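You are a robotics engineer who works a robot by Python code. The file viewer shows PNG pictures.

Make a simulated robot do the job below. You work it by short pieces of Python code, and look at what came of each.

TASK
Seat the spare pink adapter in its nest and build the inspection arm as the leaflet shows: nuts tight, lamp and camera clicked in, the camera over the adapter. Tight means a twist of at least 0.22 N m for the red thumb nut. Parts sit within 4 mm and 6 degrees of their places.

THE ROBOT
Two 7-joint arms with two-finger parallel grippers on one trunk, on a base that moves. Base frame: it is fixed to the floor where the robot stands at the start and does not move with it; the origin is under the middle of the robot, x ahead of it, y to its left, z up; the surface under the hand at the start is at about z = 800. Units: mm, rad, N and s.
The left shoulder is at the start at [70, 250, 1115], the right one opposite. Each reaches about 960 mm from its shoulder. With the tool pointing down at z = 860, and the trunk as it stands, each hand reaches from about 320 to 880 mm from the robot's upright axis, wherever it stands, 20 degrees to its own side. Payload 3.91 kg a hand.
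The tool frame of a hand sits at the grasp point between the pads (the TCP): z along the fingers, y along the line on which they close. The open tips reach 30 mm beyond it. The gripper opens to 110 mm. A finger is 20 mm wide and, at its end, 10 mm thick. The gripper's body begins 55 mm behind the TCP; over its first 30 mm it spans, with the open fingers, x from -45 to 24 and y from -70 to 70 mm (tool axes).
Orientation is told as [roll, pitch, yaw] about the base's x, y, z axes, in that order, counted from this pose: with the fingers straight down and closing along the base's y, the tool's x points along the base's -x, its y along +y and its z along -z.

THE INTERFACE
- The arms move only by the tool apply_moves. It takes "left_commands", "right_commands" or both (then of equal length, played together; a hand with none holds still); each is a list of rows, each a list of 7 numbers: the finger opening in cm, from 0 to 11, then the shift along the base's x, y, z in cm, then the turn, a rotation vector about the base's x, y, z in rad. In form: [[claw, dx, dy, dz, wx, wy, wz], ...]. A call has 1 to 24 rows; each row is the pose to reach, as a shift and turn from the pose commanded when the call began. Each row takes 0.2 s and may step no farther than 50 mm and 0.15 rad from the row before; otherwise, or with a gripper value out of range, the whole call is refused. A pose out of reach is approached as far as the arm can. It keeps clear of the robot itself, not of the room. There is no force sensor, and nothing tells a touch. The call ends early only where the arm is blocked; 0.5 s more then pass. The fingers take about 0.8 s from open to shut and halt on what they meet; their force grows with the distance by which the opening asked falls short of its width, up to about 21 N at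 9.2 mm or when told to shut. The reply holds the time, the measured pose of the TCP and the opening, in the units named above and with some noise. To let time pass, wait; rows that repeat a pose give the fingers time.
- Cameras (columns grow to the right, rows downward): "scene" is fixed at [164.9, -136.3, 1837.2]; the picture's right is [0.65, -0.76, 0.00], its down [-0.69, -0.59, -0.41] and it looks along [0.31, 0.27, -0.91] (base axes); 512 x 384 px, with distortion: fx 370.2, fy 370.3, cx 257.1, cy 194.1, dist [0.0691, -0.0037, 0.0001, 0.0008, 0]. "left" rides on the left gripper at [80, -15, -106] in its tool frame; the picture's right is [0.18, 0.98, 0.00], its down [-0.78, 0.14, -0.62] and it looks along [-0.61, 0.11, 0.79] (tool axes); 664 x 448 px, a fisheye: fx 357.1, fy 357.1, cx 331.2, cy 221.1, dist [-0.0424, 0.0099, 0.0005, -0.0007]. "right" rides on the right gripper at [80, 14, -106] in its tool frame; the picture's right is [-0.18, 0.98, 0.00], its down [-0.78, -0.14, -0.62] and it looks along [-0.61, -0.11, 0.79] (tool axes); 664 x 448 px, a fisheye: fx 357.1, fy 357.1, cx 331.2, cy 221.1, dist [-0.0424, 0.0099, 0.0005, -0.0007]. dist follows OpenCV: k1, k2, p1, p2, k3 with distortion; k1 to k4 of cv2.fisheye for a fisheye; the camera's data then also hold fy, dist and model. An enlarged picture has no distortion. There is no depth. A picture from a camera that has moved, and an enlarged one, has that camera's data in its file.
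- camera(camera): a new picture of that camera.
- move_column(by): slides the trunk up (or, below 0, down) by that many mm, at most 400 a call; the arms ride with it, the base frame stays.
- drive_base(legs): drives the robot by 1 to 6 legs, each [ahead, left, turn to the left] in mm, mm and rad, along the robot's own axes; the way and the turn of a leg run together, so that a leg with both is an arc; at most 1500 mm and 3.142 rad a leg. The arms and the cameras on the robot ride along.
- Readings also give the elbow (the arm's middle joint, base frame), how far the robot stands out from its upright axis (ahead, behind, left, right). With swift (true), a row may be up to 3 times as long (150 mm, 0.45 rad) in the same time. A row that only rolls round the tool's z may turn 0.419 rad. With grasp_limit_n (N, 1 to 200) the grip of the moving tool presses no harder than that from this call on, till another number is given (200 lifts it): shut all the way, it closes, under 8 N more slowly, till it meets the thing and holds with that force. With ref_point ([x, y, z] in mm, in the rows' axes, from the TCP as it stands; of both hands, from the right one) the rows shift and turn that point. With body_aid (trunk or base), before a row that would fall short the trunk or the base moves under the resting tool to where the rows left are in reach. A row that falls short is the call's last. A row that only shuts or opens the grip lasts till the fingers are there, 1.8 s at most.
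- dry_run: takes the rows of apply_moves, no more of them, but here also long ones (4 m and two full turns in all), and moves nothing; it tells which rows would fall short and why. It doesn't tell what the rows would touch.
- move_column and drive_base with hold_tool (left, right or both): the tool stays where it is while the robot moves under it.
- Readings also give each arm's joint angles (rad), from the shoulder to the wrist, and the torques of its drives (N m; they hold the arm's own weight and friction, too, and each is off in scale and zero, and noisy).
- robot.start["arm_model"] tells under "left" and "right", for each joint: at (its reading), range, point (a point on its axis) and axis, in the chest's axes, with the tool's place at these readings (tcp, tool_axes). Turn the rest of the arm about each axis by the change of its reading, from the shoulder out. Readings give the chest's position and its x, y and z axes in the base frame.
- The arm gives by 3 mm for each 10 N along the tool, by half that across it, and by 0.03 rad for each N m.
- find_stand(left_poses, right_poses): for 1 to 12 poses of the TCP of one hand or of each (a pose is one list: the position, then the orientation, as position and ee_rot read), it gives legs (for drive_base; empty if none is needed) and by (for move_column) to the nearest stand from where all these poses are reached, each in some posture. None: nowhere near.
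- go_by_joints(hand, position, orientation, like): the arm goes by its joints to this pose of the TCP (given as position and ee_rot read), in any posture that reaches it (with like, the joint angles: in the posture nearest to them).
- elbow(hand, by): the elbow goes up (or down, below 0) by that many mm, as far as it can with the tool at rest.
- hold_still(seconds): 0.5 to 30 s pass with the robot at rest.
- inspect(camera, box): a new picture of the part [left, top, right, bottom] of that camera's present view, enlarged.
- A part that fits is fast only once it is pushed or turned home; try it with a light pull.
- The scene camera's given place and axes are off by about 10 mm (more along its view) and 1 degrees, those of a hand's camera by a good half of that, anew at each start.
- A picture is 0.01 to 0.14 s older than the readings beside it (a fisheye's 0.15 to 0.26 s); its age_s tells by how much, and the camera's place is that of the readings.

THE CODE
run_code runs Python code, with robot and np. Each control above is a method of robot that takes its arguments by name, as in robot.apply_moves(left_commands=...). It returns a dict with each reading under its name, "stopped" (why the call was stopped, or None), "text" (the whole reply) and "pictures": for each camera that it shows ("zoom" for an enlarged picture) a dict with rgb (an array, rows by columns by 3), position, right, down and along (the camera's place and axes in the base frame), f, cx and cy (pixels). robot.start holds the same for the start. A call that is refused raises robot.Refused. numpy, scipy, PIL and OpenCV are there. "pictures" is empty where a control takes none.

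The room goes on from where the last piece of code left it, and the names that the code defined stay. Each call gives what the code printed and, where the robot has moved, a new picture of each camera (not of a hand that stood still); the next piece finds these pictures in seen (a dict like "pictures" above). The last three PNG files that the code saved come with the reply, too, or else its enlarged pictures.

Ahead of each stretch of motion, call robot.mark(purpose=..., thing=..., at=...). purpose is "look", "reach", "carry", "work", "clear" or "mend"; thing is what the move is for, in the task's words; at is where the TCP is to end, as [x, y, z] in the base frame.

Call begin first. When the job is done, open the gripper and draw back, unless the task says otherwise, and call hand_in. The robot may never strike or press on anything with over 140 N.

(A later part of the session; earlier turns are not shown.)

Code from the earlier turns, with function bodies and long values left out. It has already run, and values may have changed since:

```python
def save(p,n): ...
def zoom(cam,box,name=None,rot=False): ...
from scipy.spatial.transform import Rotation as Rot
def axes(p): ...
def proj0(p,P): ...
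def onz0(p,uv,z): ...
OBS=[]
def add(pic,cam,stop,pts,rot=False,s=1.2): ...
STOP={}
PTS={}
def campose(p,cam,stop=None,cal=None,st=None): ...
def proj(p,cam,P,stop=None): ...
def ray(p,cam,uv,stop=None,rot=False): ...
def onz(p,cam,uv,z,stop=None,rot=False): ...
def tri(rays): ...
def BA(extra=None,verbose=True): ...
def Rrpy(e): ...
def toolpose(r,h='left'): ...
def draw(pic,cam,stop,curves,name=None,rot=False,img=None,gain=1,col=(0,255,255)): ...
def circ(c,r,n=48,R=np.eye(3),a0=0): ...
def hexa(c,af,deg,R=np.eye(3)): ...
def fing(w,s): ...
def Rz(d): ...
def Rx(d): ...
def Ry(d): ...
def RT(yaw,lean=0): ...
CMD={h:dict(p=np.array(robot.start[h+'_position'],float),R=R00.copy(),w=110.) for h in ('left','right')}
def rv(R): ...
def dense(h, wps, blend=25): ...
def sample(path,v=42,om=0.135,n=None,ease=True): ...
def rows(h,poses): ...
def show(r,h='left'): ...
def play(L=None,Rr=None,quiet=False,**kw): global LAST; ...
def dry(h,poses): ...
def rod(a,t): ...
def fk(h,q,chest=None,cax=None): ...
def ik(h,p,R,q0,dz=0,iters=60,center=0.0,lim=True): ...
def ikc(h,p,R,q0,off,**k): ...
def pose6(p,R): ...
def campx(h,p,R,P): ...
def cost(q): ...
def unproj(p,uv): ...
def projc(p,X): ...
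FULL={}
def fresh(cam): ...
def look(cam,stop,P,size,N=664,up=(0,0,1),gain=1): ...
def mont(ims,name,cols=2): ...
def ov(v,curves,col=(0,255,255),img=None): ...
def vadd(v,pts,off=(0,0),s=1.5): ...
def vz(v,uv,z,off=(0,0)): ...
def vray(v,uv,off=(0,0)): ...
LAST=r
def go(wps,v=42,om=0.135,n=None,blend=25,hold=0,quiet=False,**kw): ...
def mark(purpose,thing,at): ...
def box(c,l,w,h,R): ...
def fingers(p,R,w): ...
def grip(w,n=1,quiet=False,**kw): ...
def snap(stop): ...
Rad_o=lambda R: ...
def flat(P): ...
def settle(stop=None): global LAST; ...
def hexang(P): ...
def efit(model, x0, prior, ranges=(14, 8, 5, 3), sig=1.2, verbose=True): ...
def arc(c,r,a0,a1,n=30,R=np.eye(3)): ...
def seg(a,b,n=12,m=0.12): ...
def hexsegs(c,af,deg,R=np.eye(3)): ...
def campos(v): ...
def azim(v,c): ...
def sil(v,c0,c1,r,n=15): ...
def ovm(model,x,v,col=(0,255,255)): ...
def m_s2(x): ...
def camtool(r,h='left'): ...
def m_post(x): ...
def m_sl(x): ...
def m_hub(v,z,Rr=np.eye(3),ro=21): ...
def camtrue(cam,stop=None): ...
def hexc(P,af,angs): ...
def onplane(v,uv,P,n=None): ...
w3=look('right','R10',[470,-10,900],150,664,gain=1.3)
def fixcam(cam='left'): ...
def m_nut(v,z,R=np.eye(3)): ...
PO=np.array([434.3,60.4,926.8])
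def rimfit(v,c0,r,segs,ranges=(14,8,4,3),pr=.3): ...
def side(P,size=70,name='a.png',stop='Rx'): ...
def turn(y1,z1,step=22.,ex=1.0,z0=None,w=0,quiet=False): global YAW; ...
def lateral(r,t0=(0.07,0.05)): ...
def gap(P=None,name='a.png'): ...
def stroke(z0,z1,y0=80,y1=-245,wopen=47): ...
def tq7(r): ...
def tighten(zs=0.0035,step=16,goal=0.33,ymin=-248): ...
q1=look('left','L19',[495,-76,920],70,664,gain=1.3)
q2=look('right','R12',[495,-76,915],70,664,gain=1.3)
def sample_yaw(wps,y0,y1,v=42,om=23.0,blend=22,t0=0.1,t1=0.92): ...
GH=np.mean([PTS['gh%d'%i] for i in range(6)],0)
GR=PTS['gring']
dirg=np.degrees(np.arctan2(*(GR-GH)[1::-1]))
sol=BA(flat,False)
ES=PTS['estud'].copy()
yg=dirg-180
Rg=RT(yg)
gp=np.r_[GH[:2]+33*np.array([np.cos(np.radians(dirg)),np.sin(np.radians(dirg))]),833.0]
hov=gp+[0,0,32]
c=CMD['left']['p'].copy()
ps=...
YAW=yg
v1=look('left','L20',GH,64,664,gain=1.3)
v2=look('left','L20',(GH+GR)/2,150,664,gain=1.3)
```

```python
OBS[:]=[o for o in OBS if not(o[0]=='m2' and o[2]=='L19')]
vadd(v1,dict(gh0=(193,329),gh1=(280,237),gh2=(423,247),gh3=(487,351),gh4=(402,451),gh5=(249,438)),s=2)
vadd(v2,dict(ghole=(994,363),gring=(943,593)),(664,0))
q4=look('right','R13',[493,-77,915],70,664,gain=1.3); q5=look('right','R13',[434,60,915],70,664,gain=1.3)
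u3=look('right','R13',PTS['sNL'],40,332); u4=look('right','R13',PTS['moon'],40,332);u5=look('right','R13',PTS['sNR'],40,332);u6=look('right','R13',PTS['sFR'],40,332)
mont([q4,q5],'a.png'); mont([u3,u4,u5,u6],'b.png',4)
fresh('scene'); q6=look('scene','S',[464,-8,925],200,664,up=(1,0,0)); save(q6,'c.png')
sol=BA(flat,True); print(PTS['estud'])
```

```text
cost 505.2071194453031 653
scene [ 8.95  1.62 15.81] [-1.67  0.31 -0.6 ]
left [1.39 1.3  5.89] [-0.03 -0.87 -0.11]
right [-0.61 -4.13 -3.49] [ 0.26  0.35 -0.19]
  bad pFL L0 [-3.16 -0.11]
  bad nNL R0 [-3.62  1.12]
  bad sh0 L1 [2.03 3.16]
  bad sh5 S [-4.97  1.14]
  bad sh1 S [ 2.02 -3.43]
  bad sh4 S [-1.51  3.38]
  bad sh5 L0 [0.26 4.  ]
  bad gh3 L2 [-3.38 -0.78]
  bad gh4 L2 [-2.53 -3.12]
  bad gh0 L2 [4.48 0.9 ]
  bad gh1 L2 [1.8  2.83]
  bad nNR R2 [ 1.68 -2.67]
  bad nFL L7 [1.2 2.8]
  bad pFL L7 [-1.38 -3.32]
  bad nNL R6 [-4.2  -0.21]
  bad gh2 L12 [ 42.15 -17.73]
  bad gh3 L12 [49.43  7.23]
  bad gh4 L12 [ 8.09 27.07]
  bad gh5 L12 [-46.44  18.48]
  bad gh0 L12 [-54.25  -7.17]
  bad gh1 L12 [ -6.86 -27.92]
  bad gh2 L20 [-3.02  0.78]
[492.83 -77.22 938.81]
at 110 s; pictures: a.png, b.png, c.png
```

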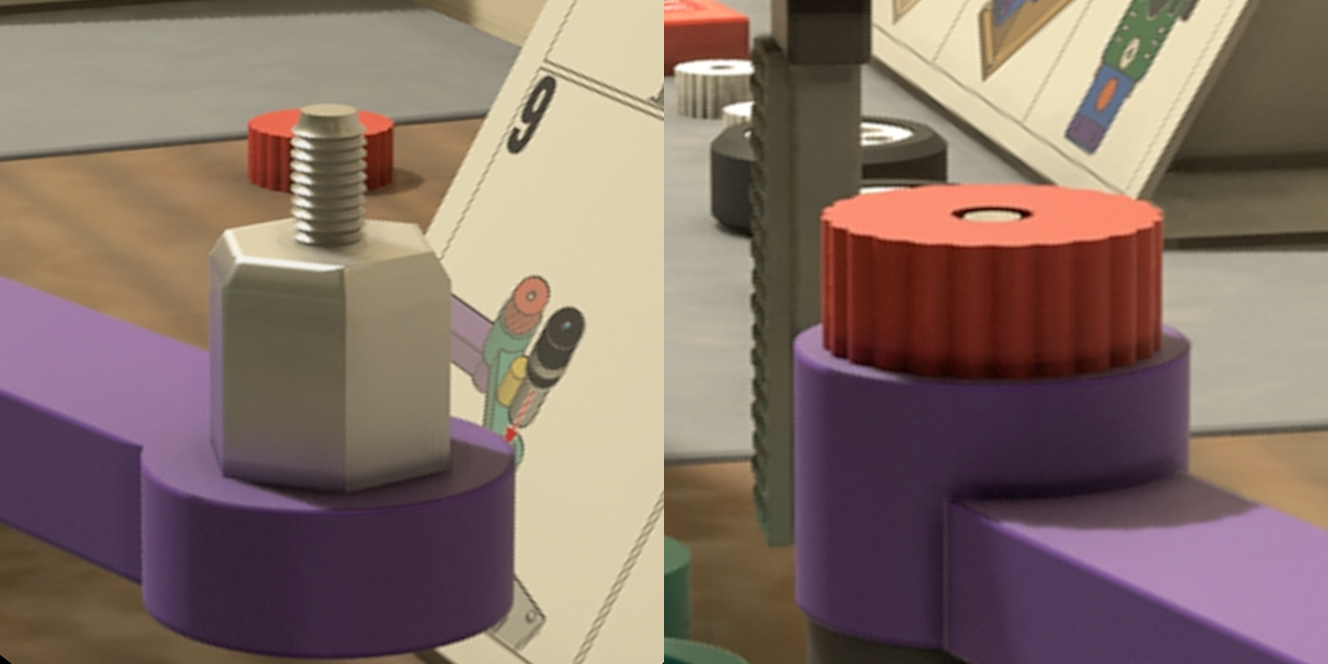

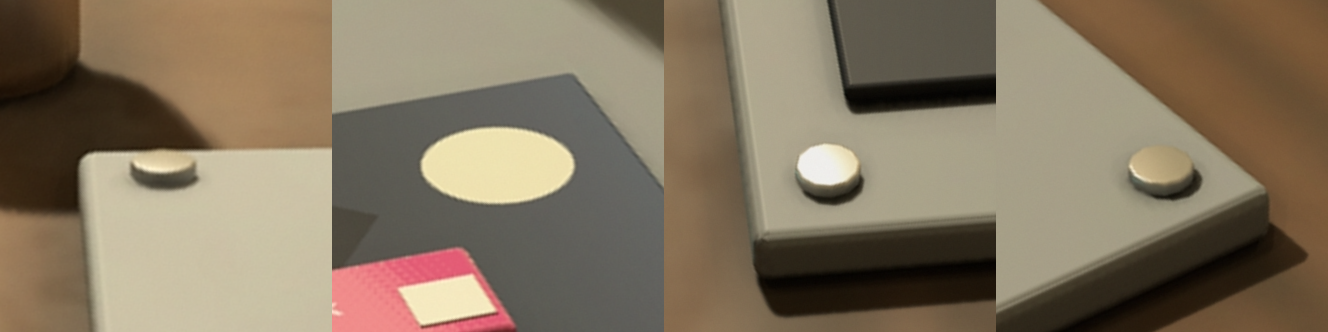

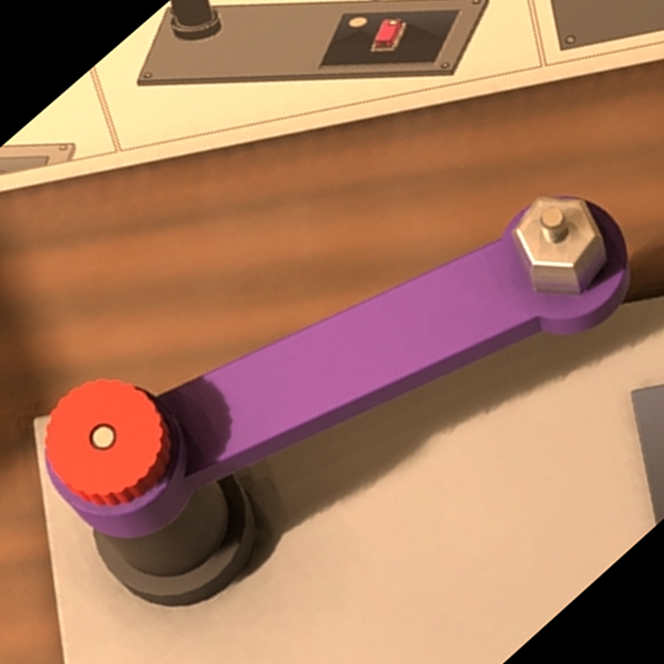

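```python
OBS[:]=[(('gh%d'%((int(o[0][2])-1)%6),)+o[1:]) if (o[2]=='L12' and o[0][:2]=='gh' and o[0]!='ghole') else o for o in OBS]
vadd(q4,dict(estud=(328,110)),s=2); vadd(q5,dict(post=(992,215)),(664,0),2); vadd(q6,dict(estud=(553,217),post=(103,436)))
vadd(u3,dict(sNL=(163,161)),s=2.5); vadd(u4,dict(moon=(497.5,165),m1=(377,214),yNL=(398,289),yFL=(477,275),yFR=(498,311),yNR=(419,325)),(332,0),2); vadd(u5,dict(sNR=(828,166)),(664,0),2); vadd(u6,dict(sFR=(1161,165)),(996,0),2)
sol=BA(flat,False); print(sol.cost); ES=PTS['estud'].copy(); PO=PTS['post'].copy(); NC=np.mean([PTS[n] for n in ('nFL','nFR','nNL','nNR')],0)
ang=lambda d:np.degrees(np.arctan2(d[1],d[0]))
print(ES,PO,NC,ang(ES-PO),np.linalg.norm((ES-PO)[:2]),ang(NC-PO),np.linalg.norm((NC-PO)[:2]),'elbow->nest',ang(NC-ES),np.linalg.norm((NC-ES)[:2]))
GH=np.mean([PTS['gh%d'%i] for i in range(6)],0); GR=PTS['gring']; GL=PTS['ghole']; dirg=ang(GR-GH); print(GH,GR,GL,dirg,np.linalg.norm((GR-GH)[:2]),np.linalg.norm((GL-GH)[:2]),hexang([PTS['gh%d'%i] for i in range(6)]))
def m_e(x):
    H=hexa([x[0],x[1],x[2]],x[3],x[4]); return [(q4,seg(H[i]+[0,0,3],H[i]+[0,0,18])) for i in (2,4,5)]+[(q4,seg(H[3],H[4])),(q4,seg(H[4],H[5]))]
xe=efit(m_e,[ES[0],ES[1],902,23.8,23],np.array([2,.1,2,.5,3]),ranges=(8,5,3)); save(ovm(m_e,xe,q4),'a.png')
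E=vz(v2,[(975-664,235),(912-664,480),(1070-664,250),(1021-664,505)],GL[2]); print(ang(E[1]-E[0]),ang(E[3]-E[2]),np.linalg.norm(E[1]-E[3]))
```

```text
134.42233204119566
[492.75 -77.09 938.67] [433.83  60.52 926.84] [ 429.58 -164.84  815.35] -66.8207929583905 149.68960316212886 -91.0823272188582 225.40201071891613 elbow->nest -125.75079778135434 108.13096789761548
[393.93 258.87 823.42] [386.72 368.95 813.34] [390.05 318.84 813.61] 93.74934420022711 110.31265370828699 60.08899527867126 (np.float64(3.664584311564358), np.float64(24.435892887326776))
fit [492.8  -77.09 901.37  23.92  23.13] med 0.23 n 59 / 60
93.26440123476019 93.77305050200906 24.057227138099012
at 110 s; pictures: a.png
```

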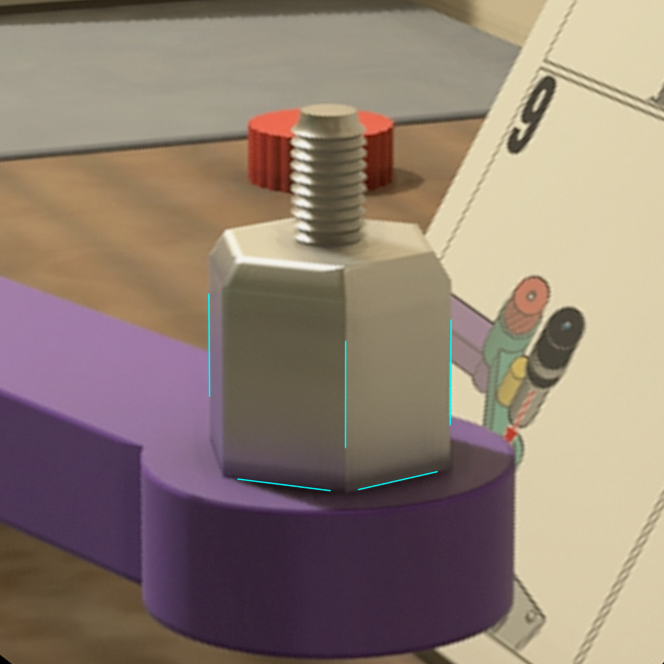

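```python
h_=onplane(w3,[(149,230)],[434,60.5,915])[0]; s_=onplane(w3,[(517,223)],[493.5,-76.8,938])[0]; print(h_,s_,ang(s_-h_))
yg=dirg-180; Rg=RT(yg)
gp=np.r_[GH[:2]+33*np.array([np.cos(np.radians(dirg)),np.sin(np.radians(dirg))]),833.0]
mark('reach','green link',gp)
r=play(L=sample(dense('left',[(gp,Rg,40)]),v=20)+[(gp,Rg,0)])
p,R=settle()
v1=look('left','L22',GH,56,664,gain=1.3); v2=look('left','L22',GL,50,664,gain=1.3)
def m_g(v,vh,zt,zb):
    def m(x):
        c=np.array([x[0],x[1],zt]); d=np.array([np.cos(np.radians(x[2])),np.sin(np.radians(x[2])),0]); e=np.cross([0,0,1],d); cb=np.array([x[0],x[1],zb])
        return [(v,q) for q in hexsegs(c,x[3],x[2]-90)]+[(vh,arc(cb+60*d,x[4],0,355,40))]+[(vh,seg(cb+50*d+s*e*x[5]/2,cb+78*d+s*e*x[5]/2)) for s in (1,-1)]
    return m
mg=m_g(v1,v2,GH[2],GL[2]); x=efit(mg,[GH[0],GH[1],dirg,24.4,6,24],np.array([3,3,3,.5,.5,.5]),ranges=(20,10,5,3))
mont([ovm(mg,x,v1),ovm(mg,x,v2)],'a.png')
gh_t=R.T@(np.array([x[0],x[1],GH[2]])-p); print(gh_t,gh_t+R.T@fixcam(),x[2]-180-np.degrees(LAST['left_ee_rot'][2]),camtool(LAST))
Cg,Rcg=campose(FULL['left'],'left'); gh_c=Rcg.T@(np.array([x[0],x[1],GH[2]])-Cg); gl_c=Rcg.T@(np.array([x[0]+60*np.cos(np.radians(x[2])),x[1]+60*np.sin(np.radians(x[2])),GL[2]])-Cg)
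```

```text
[434.47  60.46 909.46] [494.76 -77.12 938.2 ] -66.3375222071867
left t 111.9 pos [392.1 290.9 833.5] rot [ -0.11   0.34 -86.46] w 23.1 err [ 0.33 -0.9   0.5 ] [ 0.34  0.14 -0.21] stopped None
   q [1.431, 0.956, -1.634, 2.138, 1.403, -1.47, -0.314] tq [18.18, 2.19, 8.14, 1.31, 0.11, 0.06, 0.04] elbow [236.1, 626.8, 1068.3]
fit [394.74 258.04  93.78  24.36   6.2   23.9 ] med 0.21 n 119 / 136
[-33.02   0.62   9.88] [-31.89   0.85   8.58] 0.23674849200473602 (array([  78.57,  -14.62, -104.6 ]), array([-0.08,  0.08,  0.02]))
at 112 s; pictures: scene, left, a.png
```

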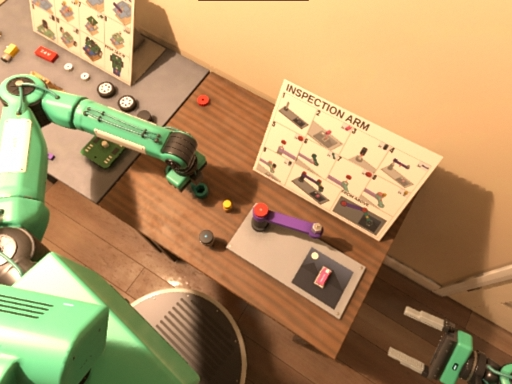

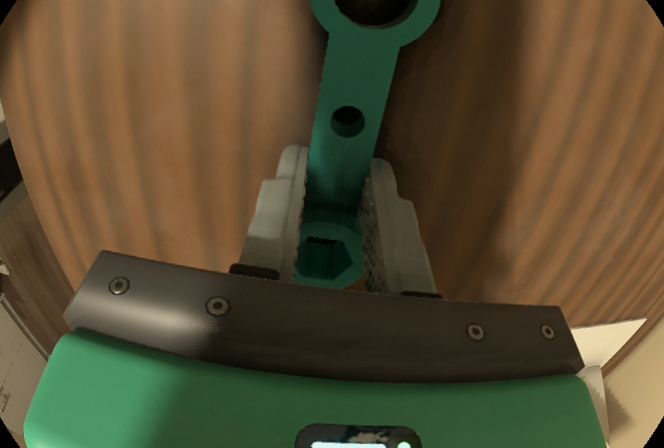

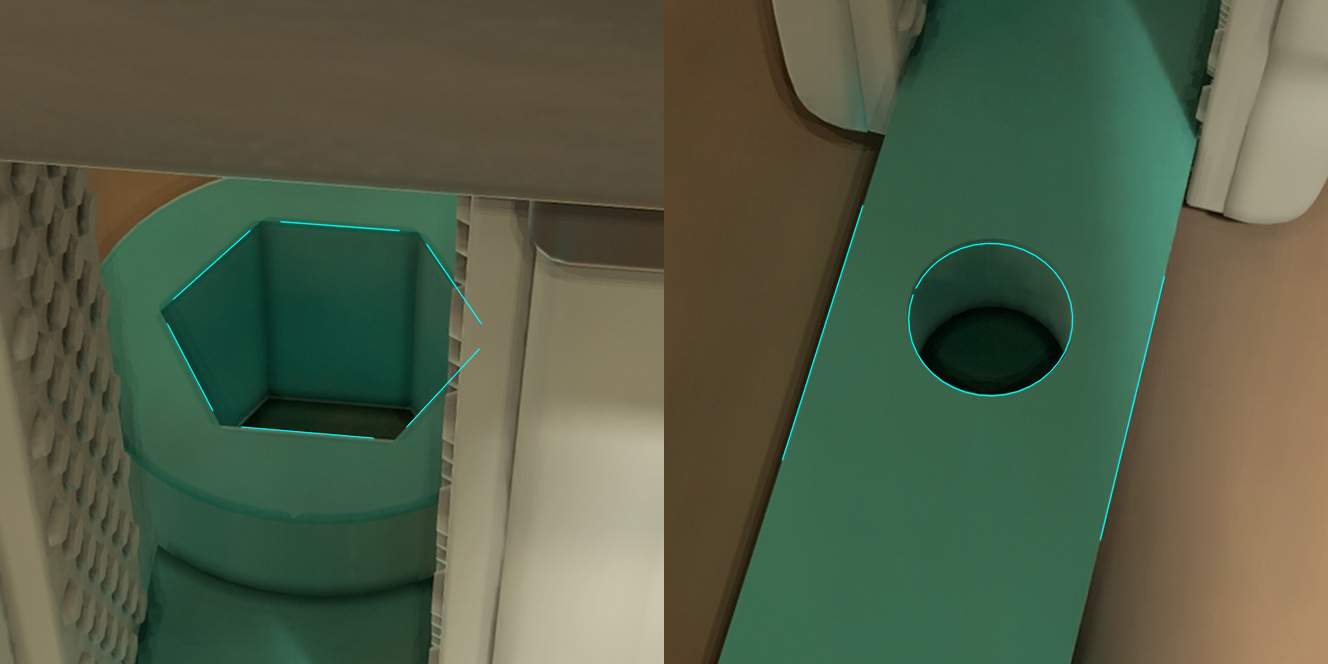

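```python
gh_t=np.array([-32.8,0.2,9.7]); Rg2=RT(53.9)
hov=np.array([ES[0],ES[1],930.5+23.4])-Rg2@gh_t; print(hov)
c=CMD['left']['p'].copy()
ps=sample(dense('left',[(c+[0,0,55],RT(yg+8),0),([415,150,985],RT(-25),0),([455,-40,995],RT(35),0),(hov+[0,0,28],Rg2,0)],22),v=40,om=0.145)+[(hov+[0,0,14],Rg2,0),(hov,Rg2,0)]
print(len(ps)); print(np.array([np.r_[q[0],q[0]+q[1]@gh_t] for q in ps])); dry('left',ps)
mark('carry','green link',hov)
r=play(L=ps); YAW=53.9
p,R=settle()
w2=look('right','R14',ES+[0,0,-8],70,664,gain=1.3); w3=look('right','R14',[462,-120,935],130,664,gain=1.3); mont([w2,w3],'a.png'); print(camtool(LAST))
```

```text
[ 473.59 -103.71  963.6 ]
21
[[ 391.77  291.8   852.1   395.7   259.24  842.4 ]
 [ 392.51  287.34  888.42  400.06  255.42  878.72]
 [ 395.77  267.41  904.68  407.66  236.84  894.98]
 [ 399.23  246.28  919.14  415.23  217.65  909.44]
 [ 402.69  225.15  933.59  422.49  199.    923.89]
 [ 406.15  204.02  948.05  429.37  180.85  938.35]
 [ 409.61  182.89  962.5   435.81  163.15  952.8 ]
 [ 413.07  161.76  976.95  441.74  145.83  967.25]
 [ 417.35  138.86  985.57  447.94  127.03  975.87]
 [ 422.64  113.73  986.91  454.57  106.24  977.21]
 [ 427.93   88.6   988.23  460.59   85.6   978.53]
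 [ 433.22   63.48  989.55  465.98   65.01  979.85]
 [ 438.51   38.35  990.88  470.75   44.39  981.18]
 [ 443.8    13.22  992.2   474.89   23.65  982.5 ]
 [ 449.09  -11.9   993.52  478.45    2.72  983.82]
 [ 454.56  -37.16  994.65  481.62  -18.62  984.95]
 [ 461.88  -63.59  993.74  486.12  -41.49  984.04]
 [ 469.69  -90.33  992.31  490.65  -65.1   982.61]
 [ 473.59 -103.71  991.6   492.75  -77.09  981.9 ]
 [ 473.59 -103.71  977.6   492.75  -77.09  967.9 ]
 [ 473.59 -103.71  963.6   492.75  -77.09  953.9 ]]
every row is in reach
left t 117.0 pos [ 473.7 -103.4  962.4] rot [ 0.29  0.11 53.74] w 23.1 err [ 0.11  0.31 -1.2 ] [ 0.08  0.3  -0.16] stopped None
   q [1.688, -0.077, -1.588, 1.319, 1.689, -1.573, 2.332] tq [26.19, 2.24, 9.48, -0.83, 0.04, 0.07, -0.01] elbow [385.8, 261.7, 1147.9]
(array([  80.34,  -15.05, -105.09]), array([-0.03,  0.1 ,  0.15]))
at 118 s; pictures: scene, left, a.png
```

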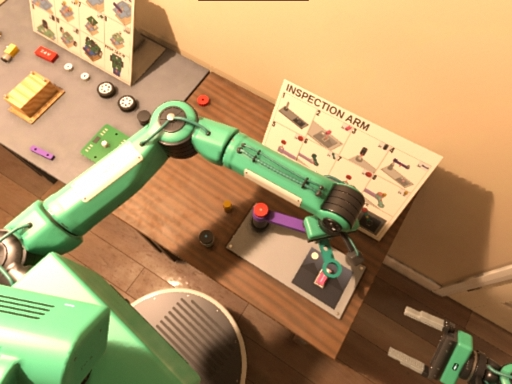

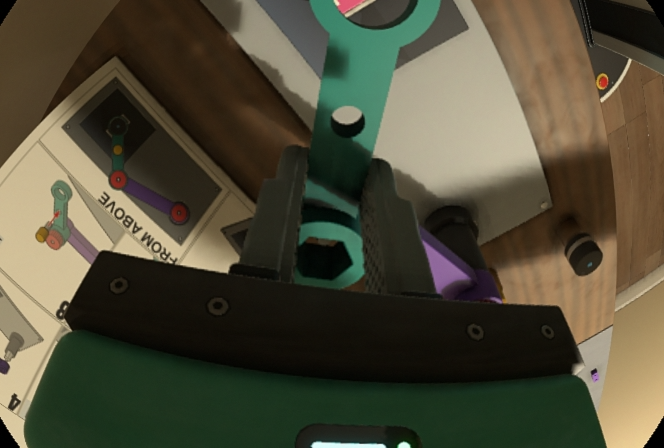

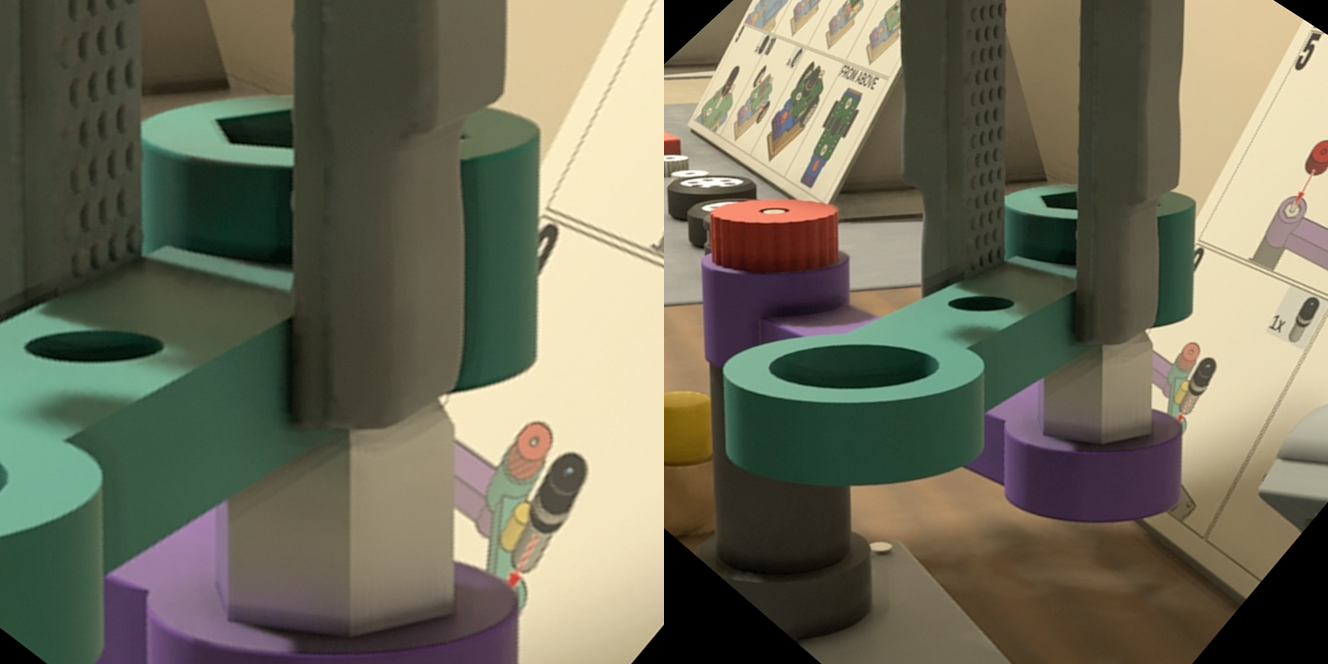

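```python
glp=p+R@(gh_t+[60,0,9.8])
x1=look('left','L23',PTS['sNL'],30,400,gain=1.3); x2=look('left','L23',PTS['pNL'],30,400,gain=1.3); x3=look('left','L23',PTS['camdot'],30,400,gain=1.3); x4=look('left','L23',glp,26,400,gain=1.3); x5=look('left','L23',PTS['pFL'],40,400,gain=1.3); x6=look('left','L23',PTS['nNL'],40,400,gain=1.3)
mont([v if v else np.zeros((400,400,3),np.uint8) for v in (x1,x2,x3,x4,x5,x6)],'a.png',3)
y3=look('right','R14',PTS['sNL'],40,332); y4=look('right','R14',PTS['moon'],40,332);y5=look('right','R14',PTS['sNR'],40,332);y6=look('right','R14',PTS['sFR'],40,332); mont([y3,y4,y5,y6],'b.png',4)
```

```text
at 118 s; pictures: a.png, b.png
```

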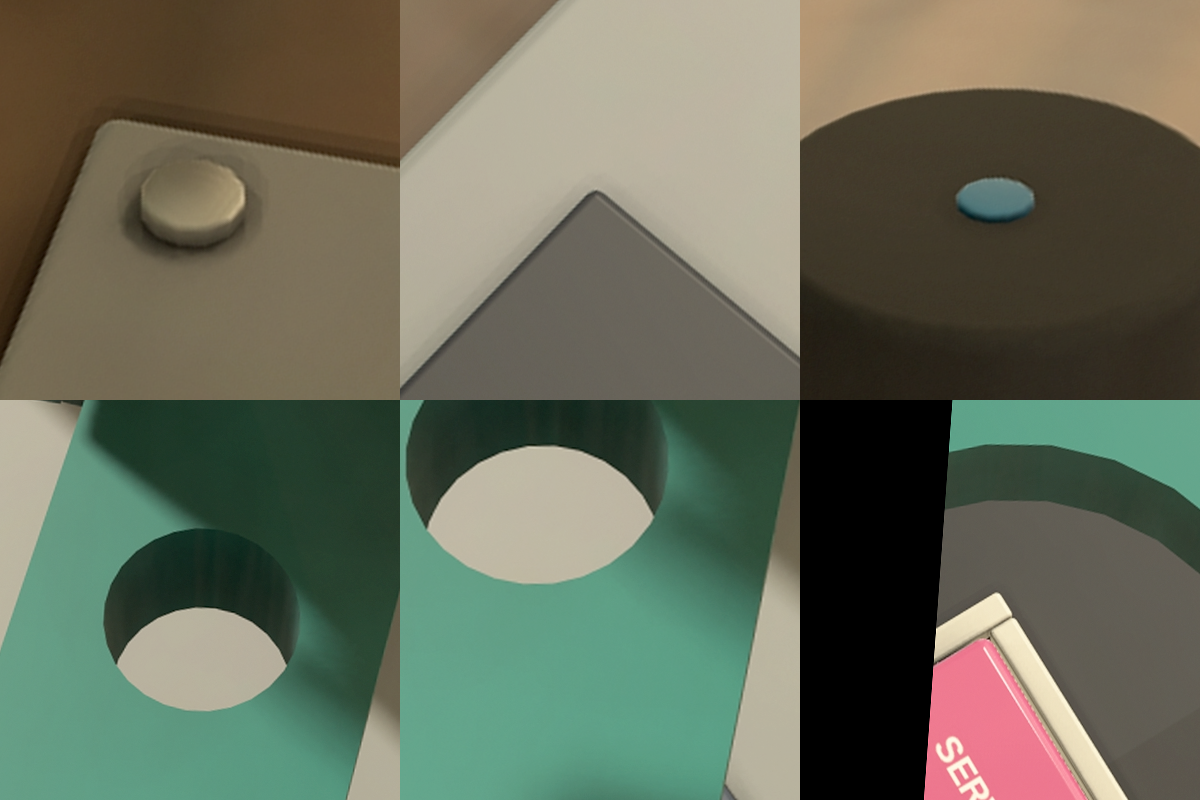

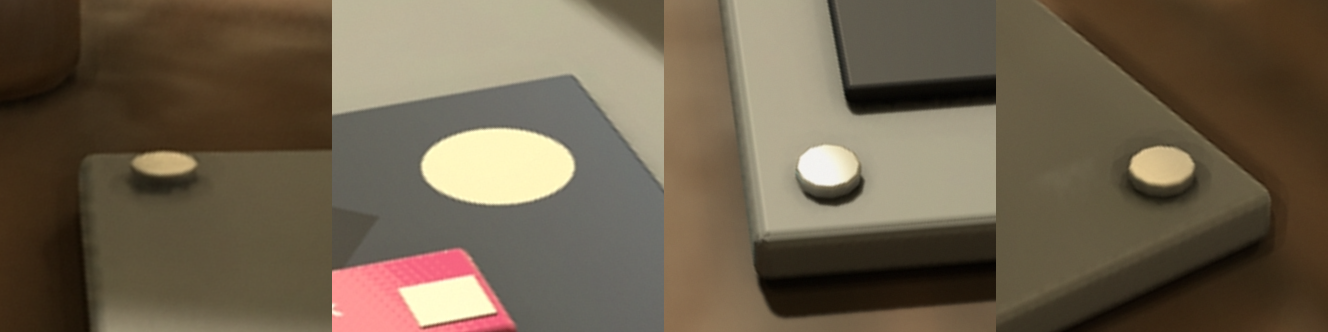

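```python
vadd(x1,dict(sNL=(193,195)),s=3); vadd(x2,dict(pNL=(596,192)),(400,0),3); vadd(x3,dict(camdot=(995,198)),(800,0),3); vadd(x4,dict(gh_hov=(201.5,619.5)),(0,400),2); vadd(x6,dict(nNL=(999,592)),(800,400),3)
vadd(y3,dict(sNL=(164,163)),s=2.5); vadd(y4,dict(moon=(498,166)),(332,0),2); vadd(y5,dict(sNR=(829,167)),(664,0),2); vadd(y6,dict(sFR=(1162,166)),(996,0),2)
vadd(w2,dict(gh_hov=(95,346)),s=1.5); vadd(w3,dict(post=(773,211)),(664,0),1)
sol=BA(flat,False); ES=PTS['estud'].copy(); print(sol.cost,STOP['L23'],PTS['gh_hov'],ES)
C,Rc=campose(FULL['left'],'left','L23'); hh=C+Rc@gh_c; ll=C+Rc@gl_c; print('by hand camera',hh,ll,ang(ll-hh))
print('by triangulation',PTS['gh_hov'][:2]-60*np.array([np.cos(np.radians(ang(ll-hh))),np.sin(np.radians(ang(ll-hh)))]))
print('right',onplane(w2,[(340,128),(334.5,600)],ES), onplane(w3,[(854-664,366)],[427.8,-165.9,943]))
```

```text
136.1864035257317 [-0.24  0.05 -0.02  0.    0.   -0.  ] [ 457.7  -126.24  942.3 ] [492.45 -77.09 938.71]
by hand camera [492.75 -78.4  953.41] [ 457.35 -126.8   943.4 ] -126.17738017695106
by triangulation [493.12 -77.81]
right [[493.28 -77.3  952.39]
 [492.76 -77.16 901.14]] [[ 428.19 -165.95  941.91]]
at 118 s; pictures: none, as the robot has not moved
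```

```python
hubc=CMD['left']['p']+Rg2@gh_t+[-0.4,0.8,0]
def gpose(dz,yaw): Rq=RT(yaw); return (hubc+[0,0,dz]-Rq@gh_t,Rq,0)
mark('carry','green link',gpose(-29,54.8)[0])
r=play(L=[gpose(-1.5,53.8),gpose(-4.5,53.8),gpose(-8,53.8),gpose(-11.5,53.8)])
e=np.array(r['left_position'])-CMD['left']['p']
if e[2]<1.5 and not r['stopped']:
    r=play(L=[gpose(-17,54.1),gpose(-23,54.5),gpose(-27,54.8),gpose(-29.3,54.8)])
p,R=settle(); print(lateral(LAST))
w2=look('right','R15',ES+[0,0,-24],70,664,gain=1.3); w3=look('right','R15',[462,-120,915],130,664,gain=1.3); mont([w2,w3],'a.png')
```

```text
left t 118.8 pos [ 474.  -103.3  950.4] rot [ 0.17  0.11 53.74] w 23.1 err [ 0.86 -0.43 -1.7 ] [ 0.01  0.21 -0.06] stopped None
   q [1.674, -0.075, -1.597, 1.326, 1.677, -1.56, 2.335] tq [25.94, 1.48, 9.23, -0.72, 0.21, 0.11, 0.09] elbow [386.6, 262.2, 1146.8]
left t 120.0 pos [ 473.7 -103.3  934.8] rot [ 0.11 -0.17 54.49] w 23.1 err [ 0.09 -0.1   0.5 ] [ 0.21 -0.01 -0.31] stopped None
   q [1.649, -0.077, -1.613, 1.325, 1.656, -1.546, 2.349] tq [23.93, 0.52, 8.44, -1.49, 0.08, 0.39, -0.03] elbow [386.4, 259.0, 1134.6]
[ 0.   -1.37]
at 121 s; pictures: scene, left, a.png
```

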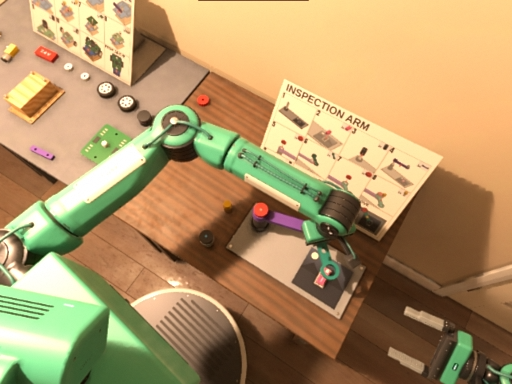

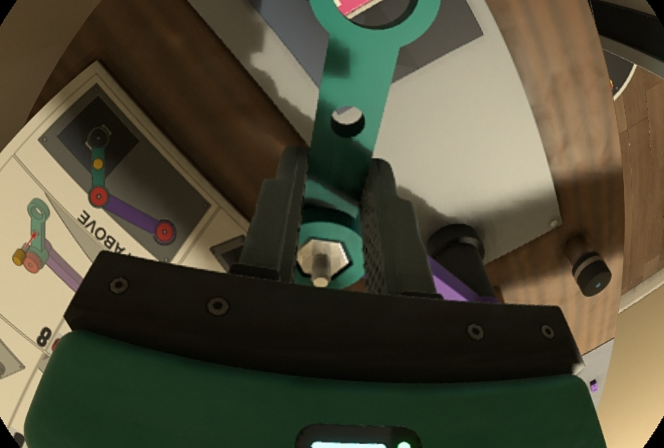

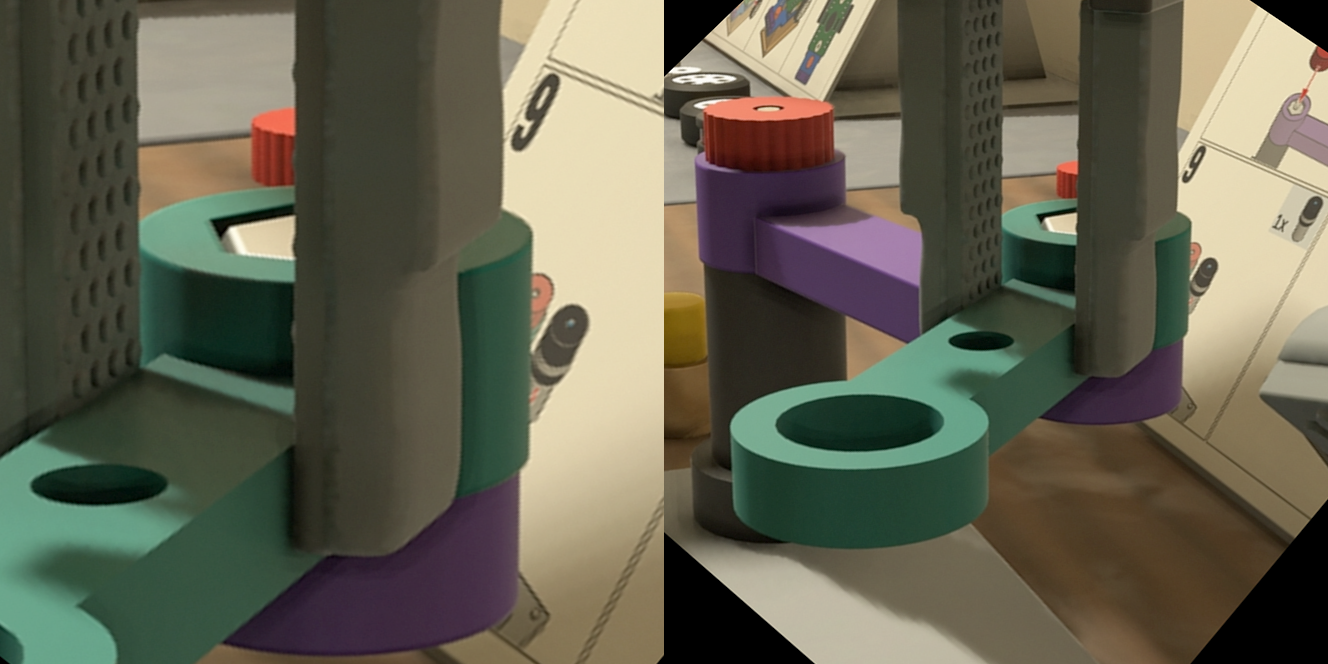

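```python
c=CMD['left']['p'].copy(); Rq=CMD['left']['R']; NA=PTS['nutA'].copy()
mark('clear','green link',c+[0,0,50])
r=play(L=[(c+[0,0,0.7],Rq,42)],quiet=True)
Rna=RT(65); gp=np.array([NA[0],NA[1],834.0]); hov=gp+[0,0,32]
ps=sample(dense('left',[(c+[0,0,58],Rq,42),([510,200,990],RT(60),50),([618,455,905],Rna,54),(hov,Rna,54)],18),v=44)
print(np.array([q[0] for q in ps]))
mark('reach','second red thumb nut',gp)
r=play(L=ps); YAW=65
p,R=settle(); fresh('scene')
n1=look('left','L24',NA,60,664,gain=1.2); save(n1,'a.png')
q4=look('right','R16',ES+[0,0,-20],70,664,gain=1.3); q5=look('right','R16',[440,-150,912],80,664,gain=1.3); mont([q4,q5],'b.png')
q6=look('scene','S',[460,-120,915],160,664,up=(1,0,0)); save(q6,'c.png')
```

```text
[[ 473.61 -103.2   956.6 ]
 [ 475.34  -88.75  991.95]
 [ 480.49  -45.88  991.87]
 [ 485.64   -2.99  991.54]
 [ 490.79   39.9   991.21]
 [ 495.93   82.79  990.89]
 [ 501.08  125.67  990.56]
 [ 506.23  168.56  990.24]
 [ 514.61  210.48  986.32]
 [ 530.59  248.61  973.8 ]
 [ 546.69  286.64  961.12]
 [ 562.8   324.66  948.45]
 [ 578.9   362.69  935.77]
 [ 595.01  400.71  923.1 ]
 [ 611.11  438.74  910.42]
 [ 625.61  467.93  883.67]
 [ 631.92  478.64  866.  ]]
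left t 125.8 pos [630.7 478.9 866.4] rot [ 0.06 -0.06 64.92] w 53.3 err [-1.22  0.26  0.4 ] [ 0.08  0.03 -0.08] stopped None
   q [1.557, 0.826, -1.669, 1.192, 1.6, -1.463, 1.497] tq [26.15, 0.05, 8.57, -0.87, 0.06, -0.12, 0.06] elbow [273.2, 591.9, 1097.8]
at 126 s; pictures: scene, left, a.png, b.png, c.png
```

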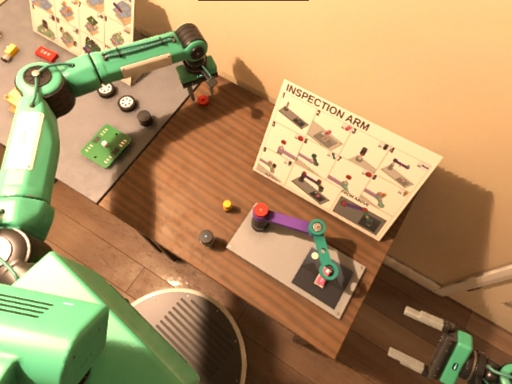

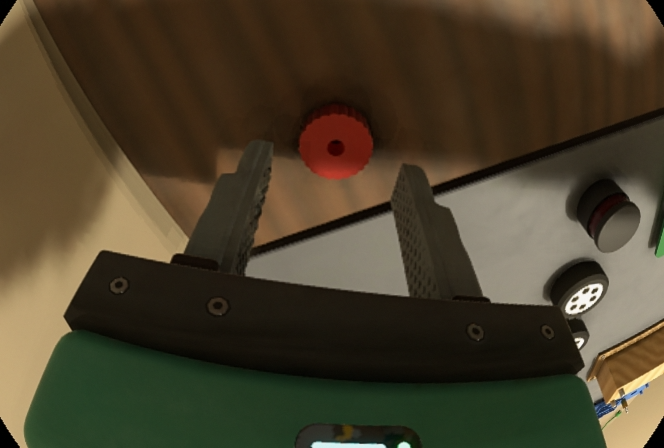

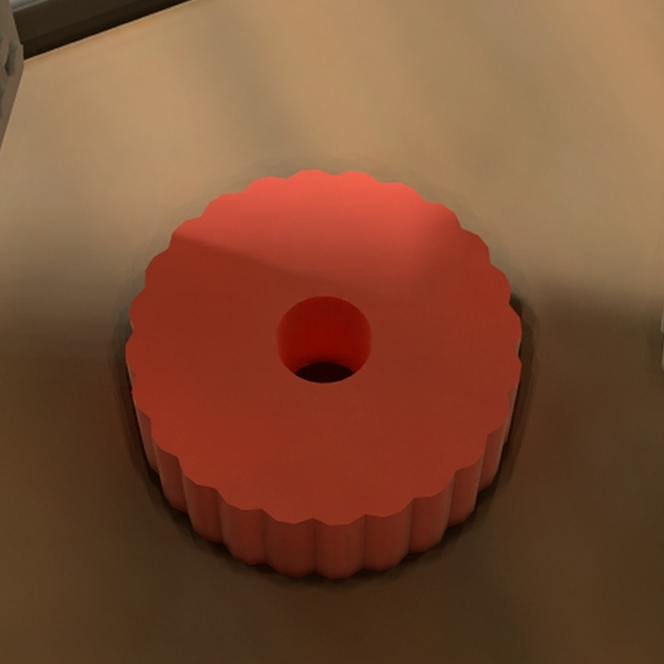

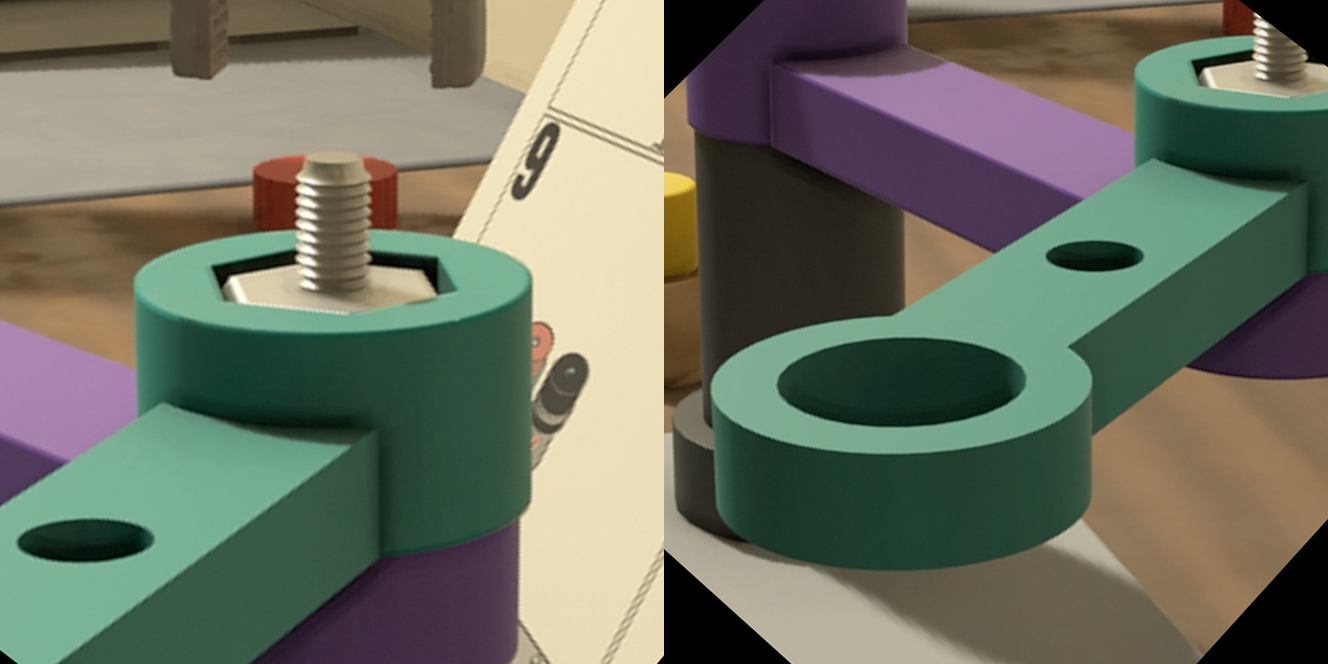

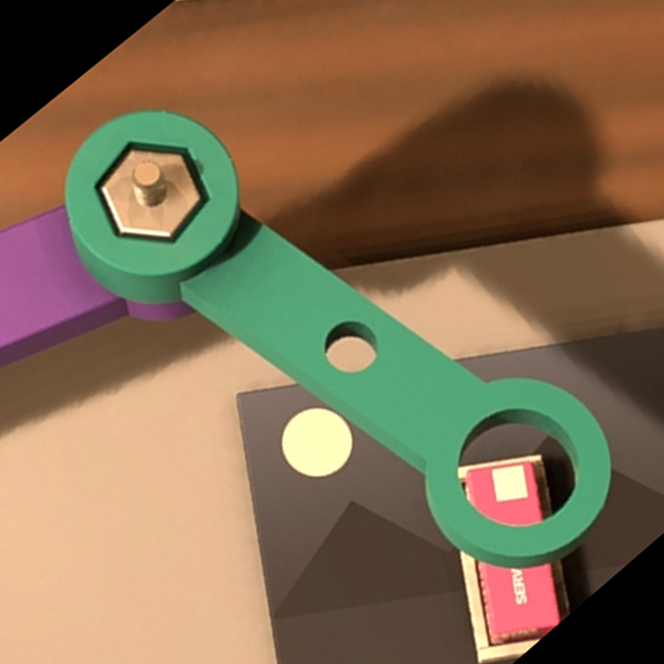

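```python
rg=tri([vray(q5,(902-664,381)),vray(q6,(519,466))]); lh=tri([vray(q5,(1095-664,256)),vray(q6,(351,346))]); es=tri([vray(q4,(334,158)),vray(q6,(146,174))])
print('ring',rg,'lamp hole',lh,'stud',es,ang(rg-es),'nest',NC)
x=vz(n1,[(324,339)],NA[2])[0]; print(x,NA)
gp=np.r_[(x[:2]+NA[:2])/2,834.0]
mark('reach','second red thumb nut',gp)
r=play(L=sample(dense('left',[(gp,Rna,48)]),v=20)+[(gp,Rna,0)])
p,R=settle()
n3=look('left','L25',NA,60,664,gain=1.2)
x=efit(m_nut(n3,NA[2]),[NA[0],NA[1],4.35],np.array([3,3,.3]),ranges=(30,15,5,3))
save(ovm(m_nut(n3,NA[2]),x,n3),'a.png')
print(R.T@(np.array([x[0],x[1],NA[2]])-p), R.T@(np.array([x[0],x[1],NA[2]])+fixcam()-p),camtool(LAST))
```

```text
ring [ 426.95 -164.75  911.65] lamp hole [ 456.89 -124.65  912.89] stud [492.81 -76.32 937.19] -126.67913905676618 nest [ 429.58 -164.84  815.35]
[631.07 478.09 812.99] [631.92 478.64 812.99]
left t 128.0 pos [631.8 478.1 835.2] rot [ 0.34  0.   65.09] w 35.0 err [ 0.31 -0.27  1.2 ] [0.15 0.31 0.09] stopped None
   q [1.503, 0.815, -1.667, 1.173, 1.583, -1.421, 1.494] tq [26.32, 1.67, 8.46, -0.22, -0.01, 0.04, 0.06] elbow [282.1, 587.0, 1081.7]
fit [631.55 477.52   4.38] med 0.25 n 60 / 60
[ 0.68 -0.29 22.31] [-0.91  0.29 19.8 ] (array([  81.3 ,  -14.97, -103.39]), array([-0.05, -0.01,  0.16]))
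at 128 s; pictures: scene, left, a.png
```

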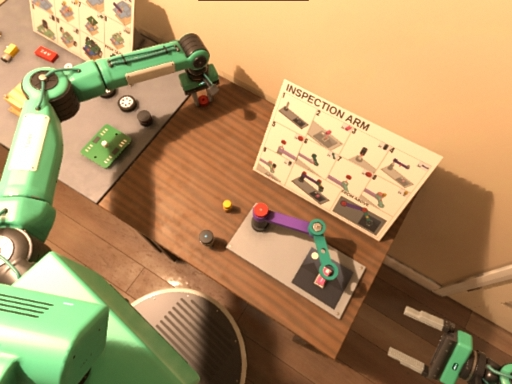

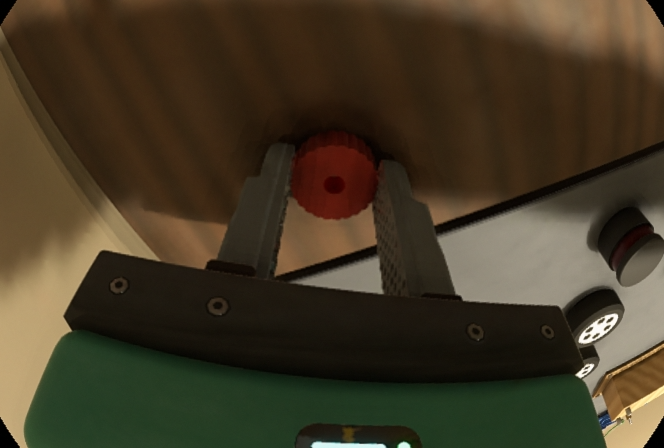

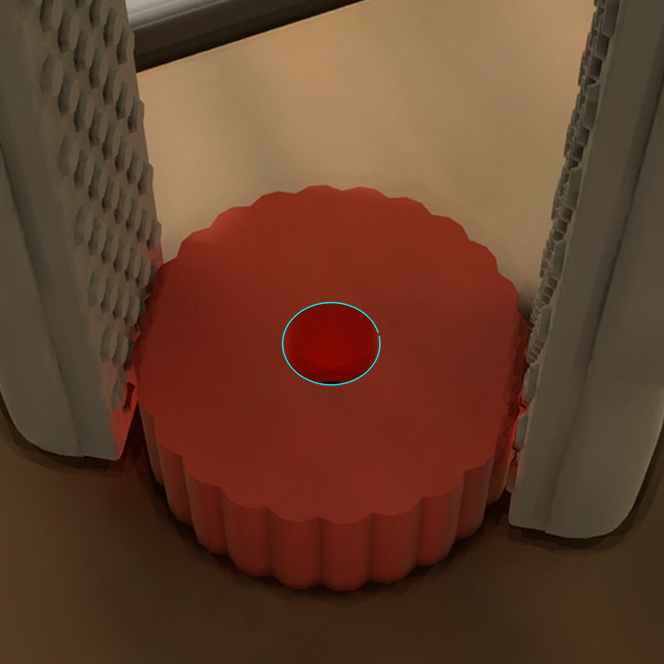

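```python
nut_t=np.array([-0.3,0.0,20.5]); Rn0=RT(82); ES=np.array([492.7,-76.9,938.6])
hov=ES+[0,0,3.5+14]-Rn0@nut_t; print(hov)
c=CMD['left']['p'].copy()
ps=sample(dense('left',[(c+[-4,-4,50],RT(66),0),([525,260,985],RT(74),0),(hov+[2,20,22],Rn0,0)],22),v=44)+[(hov+[0,0,12],Rn0,0),(hov,Rn0,0)]
print(len(ps)); dry('left',ps); print(np.array([q[0] for q in ps]))
mark('carry','second red thumb nut',hov)
r=play(L=ps); YAW=82
p,R=settle()
o1=look('left','L26',ES+[0,0,2],70,664,gain=1.3); o2=look('right','R17',ES+[0,0,0],70,664,gain=1.3); mont([o1,o2],'a.png'); print(camtool(LAST))
```

```text
[492.66 -77.2  976.6 ]
18
every row is in reach
[[629.84 476.72 854.62]
 [621.07 460.89 889.87]
 [604.66 426.62 906.5 ]
 [588.19 392.16 922.73]
 [571.72 357.71 938.96]
 [555.24 323.26 955.2 ]
 [538.77 288.8  971.43]
 [525.05 252.15 984.44]
 [520.32 211.06 987.1 ]
 [516.37 169.79 988.87]
 [512.42 128.52 990.64]
 [508.48  87.25 992.41]
 [504.53  45.98 994.18]
 [500.58   4.71 995.95]
 [496.63 -36.56 997.72]
 [494.66 -57.2  998.6 ]
 [492.66 -77.2  988.6 ]
 [492.66 -77.2  976.6 ]]
left t 132.6 pos [492.1 -79.8 977.2] rot [-0.06  0.   81.76] w 35.0 err [-0.56 -2.6   0.6 ] [-0.01 -0.06 -0.24] stopped None
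   q [1.716, -0.026, -1.592, 1.325, 1.714, -1.58, 2.775] tq [27.28, 1.45, 9.28, -1.86, 0.11, -0.09, 0.05] elbow [385.4, 280.9, 1163.7]
(array([  80.1 ,  -15.61, -106.08]), array([-0.1 ,  0.05, -0.08]))
at 133 s; pictures: scene, left, a.png
```

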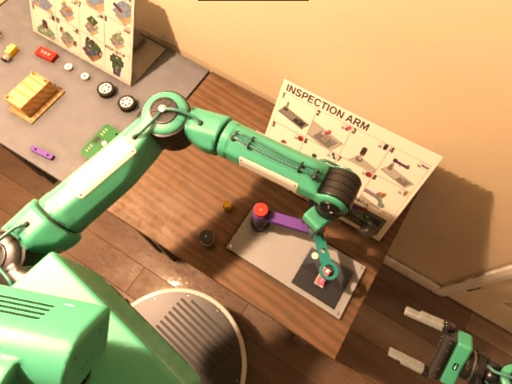

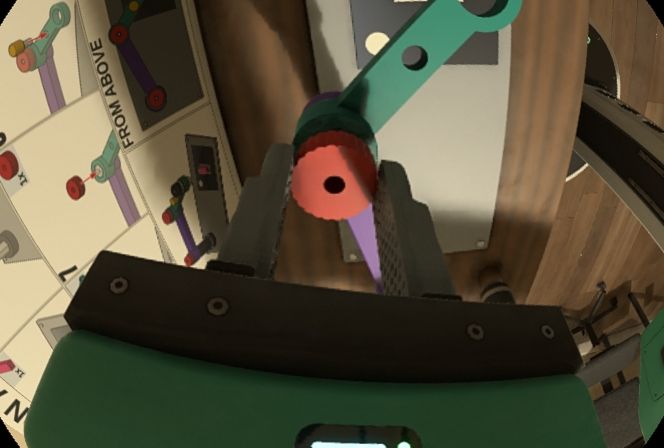

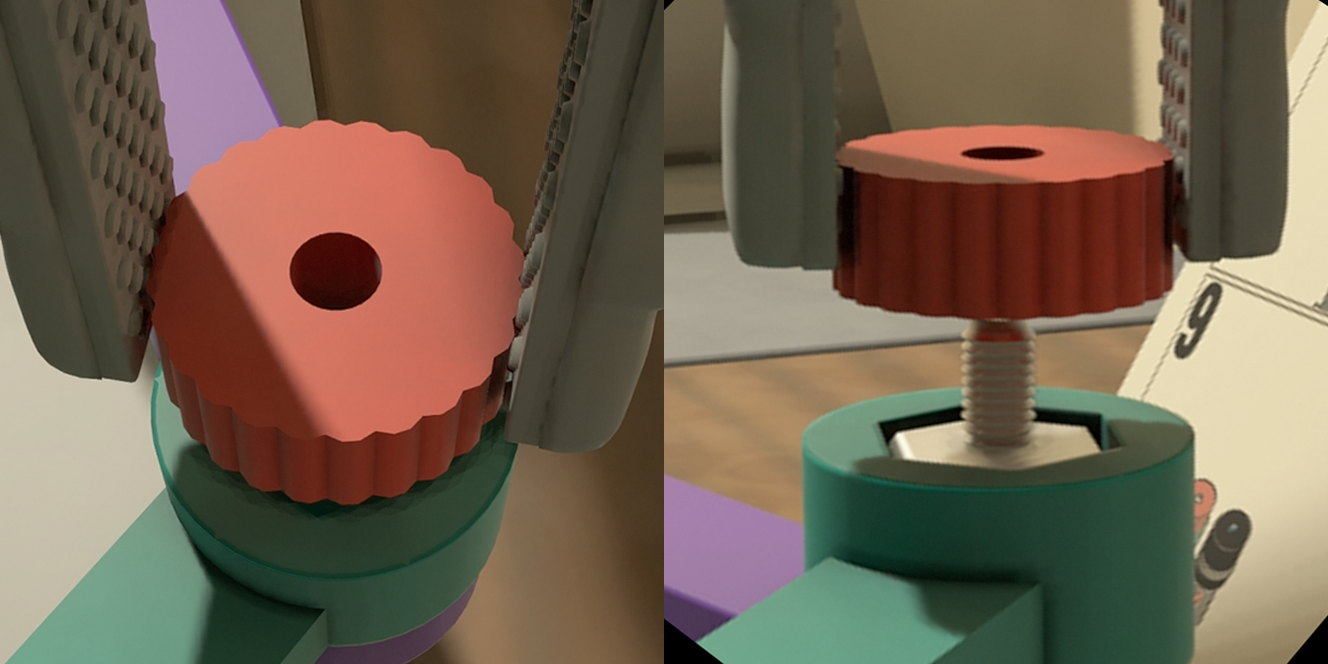

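```python
zh=onplane(o2,[(998.5-664,436)],ES)[0]; zn=onplane(o2,[(1002.5-664,153)],ES)[0]; print(zh,zn)
zH=925.7; zN=zH+zn[2]-zh[2]
xn=vz(o1,[(336,271)],zN)[0]
Rt=Rot.from_rotvec(np.radians(1.6)*np.cross([0,0,1],[np.cos(np.radians(-126.7)),np.sin(np.radians(-126.7)),0])).as_matrix()
def m(x):
    c=np.array([x[0],x[1],zH]); a=azim(o1,c); return [(o1,arc(c,x[2],a-85,a+70,52,Rt))]
xh=efit(m,[xn[0],xn[1],20.9],np.array([3,3,.05]),ranges=(18,10,4,3)); save(ovm(m,xh,o1),'a.png')
print('nut',xn,'hub',xh, 'hex corner',hexc(vz(o1,[(321,517)],zH-0.3),24.4,[-96.7]))
```

```text
[493.01 -76.98 927.27] [493.41 -77.08 957.67]
fit [493.21 -77.46  21.11] med 0.25 n 52 / 52
nut [493.2  -79.12 956.1 ] hub [493.21 -77.46  21.11] hex corner [[493.64 -77.58 925.4 ]]
at 133 s; pictures: a.png
```

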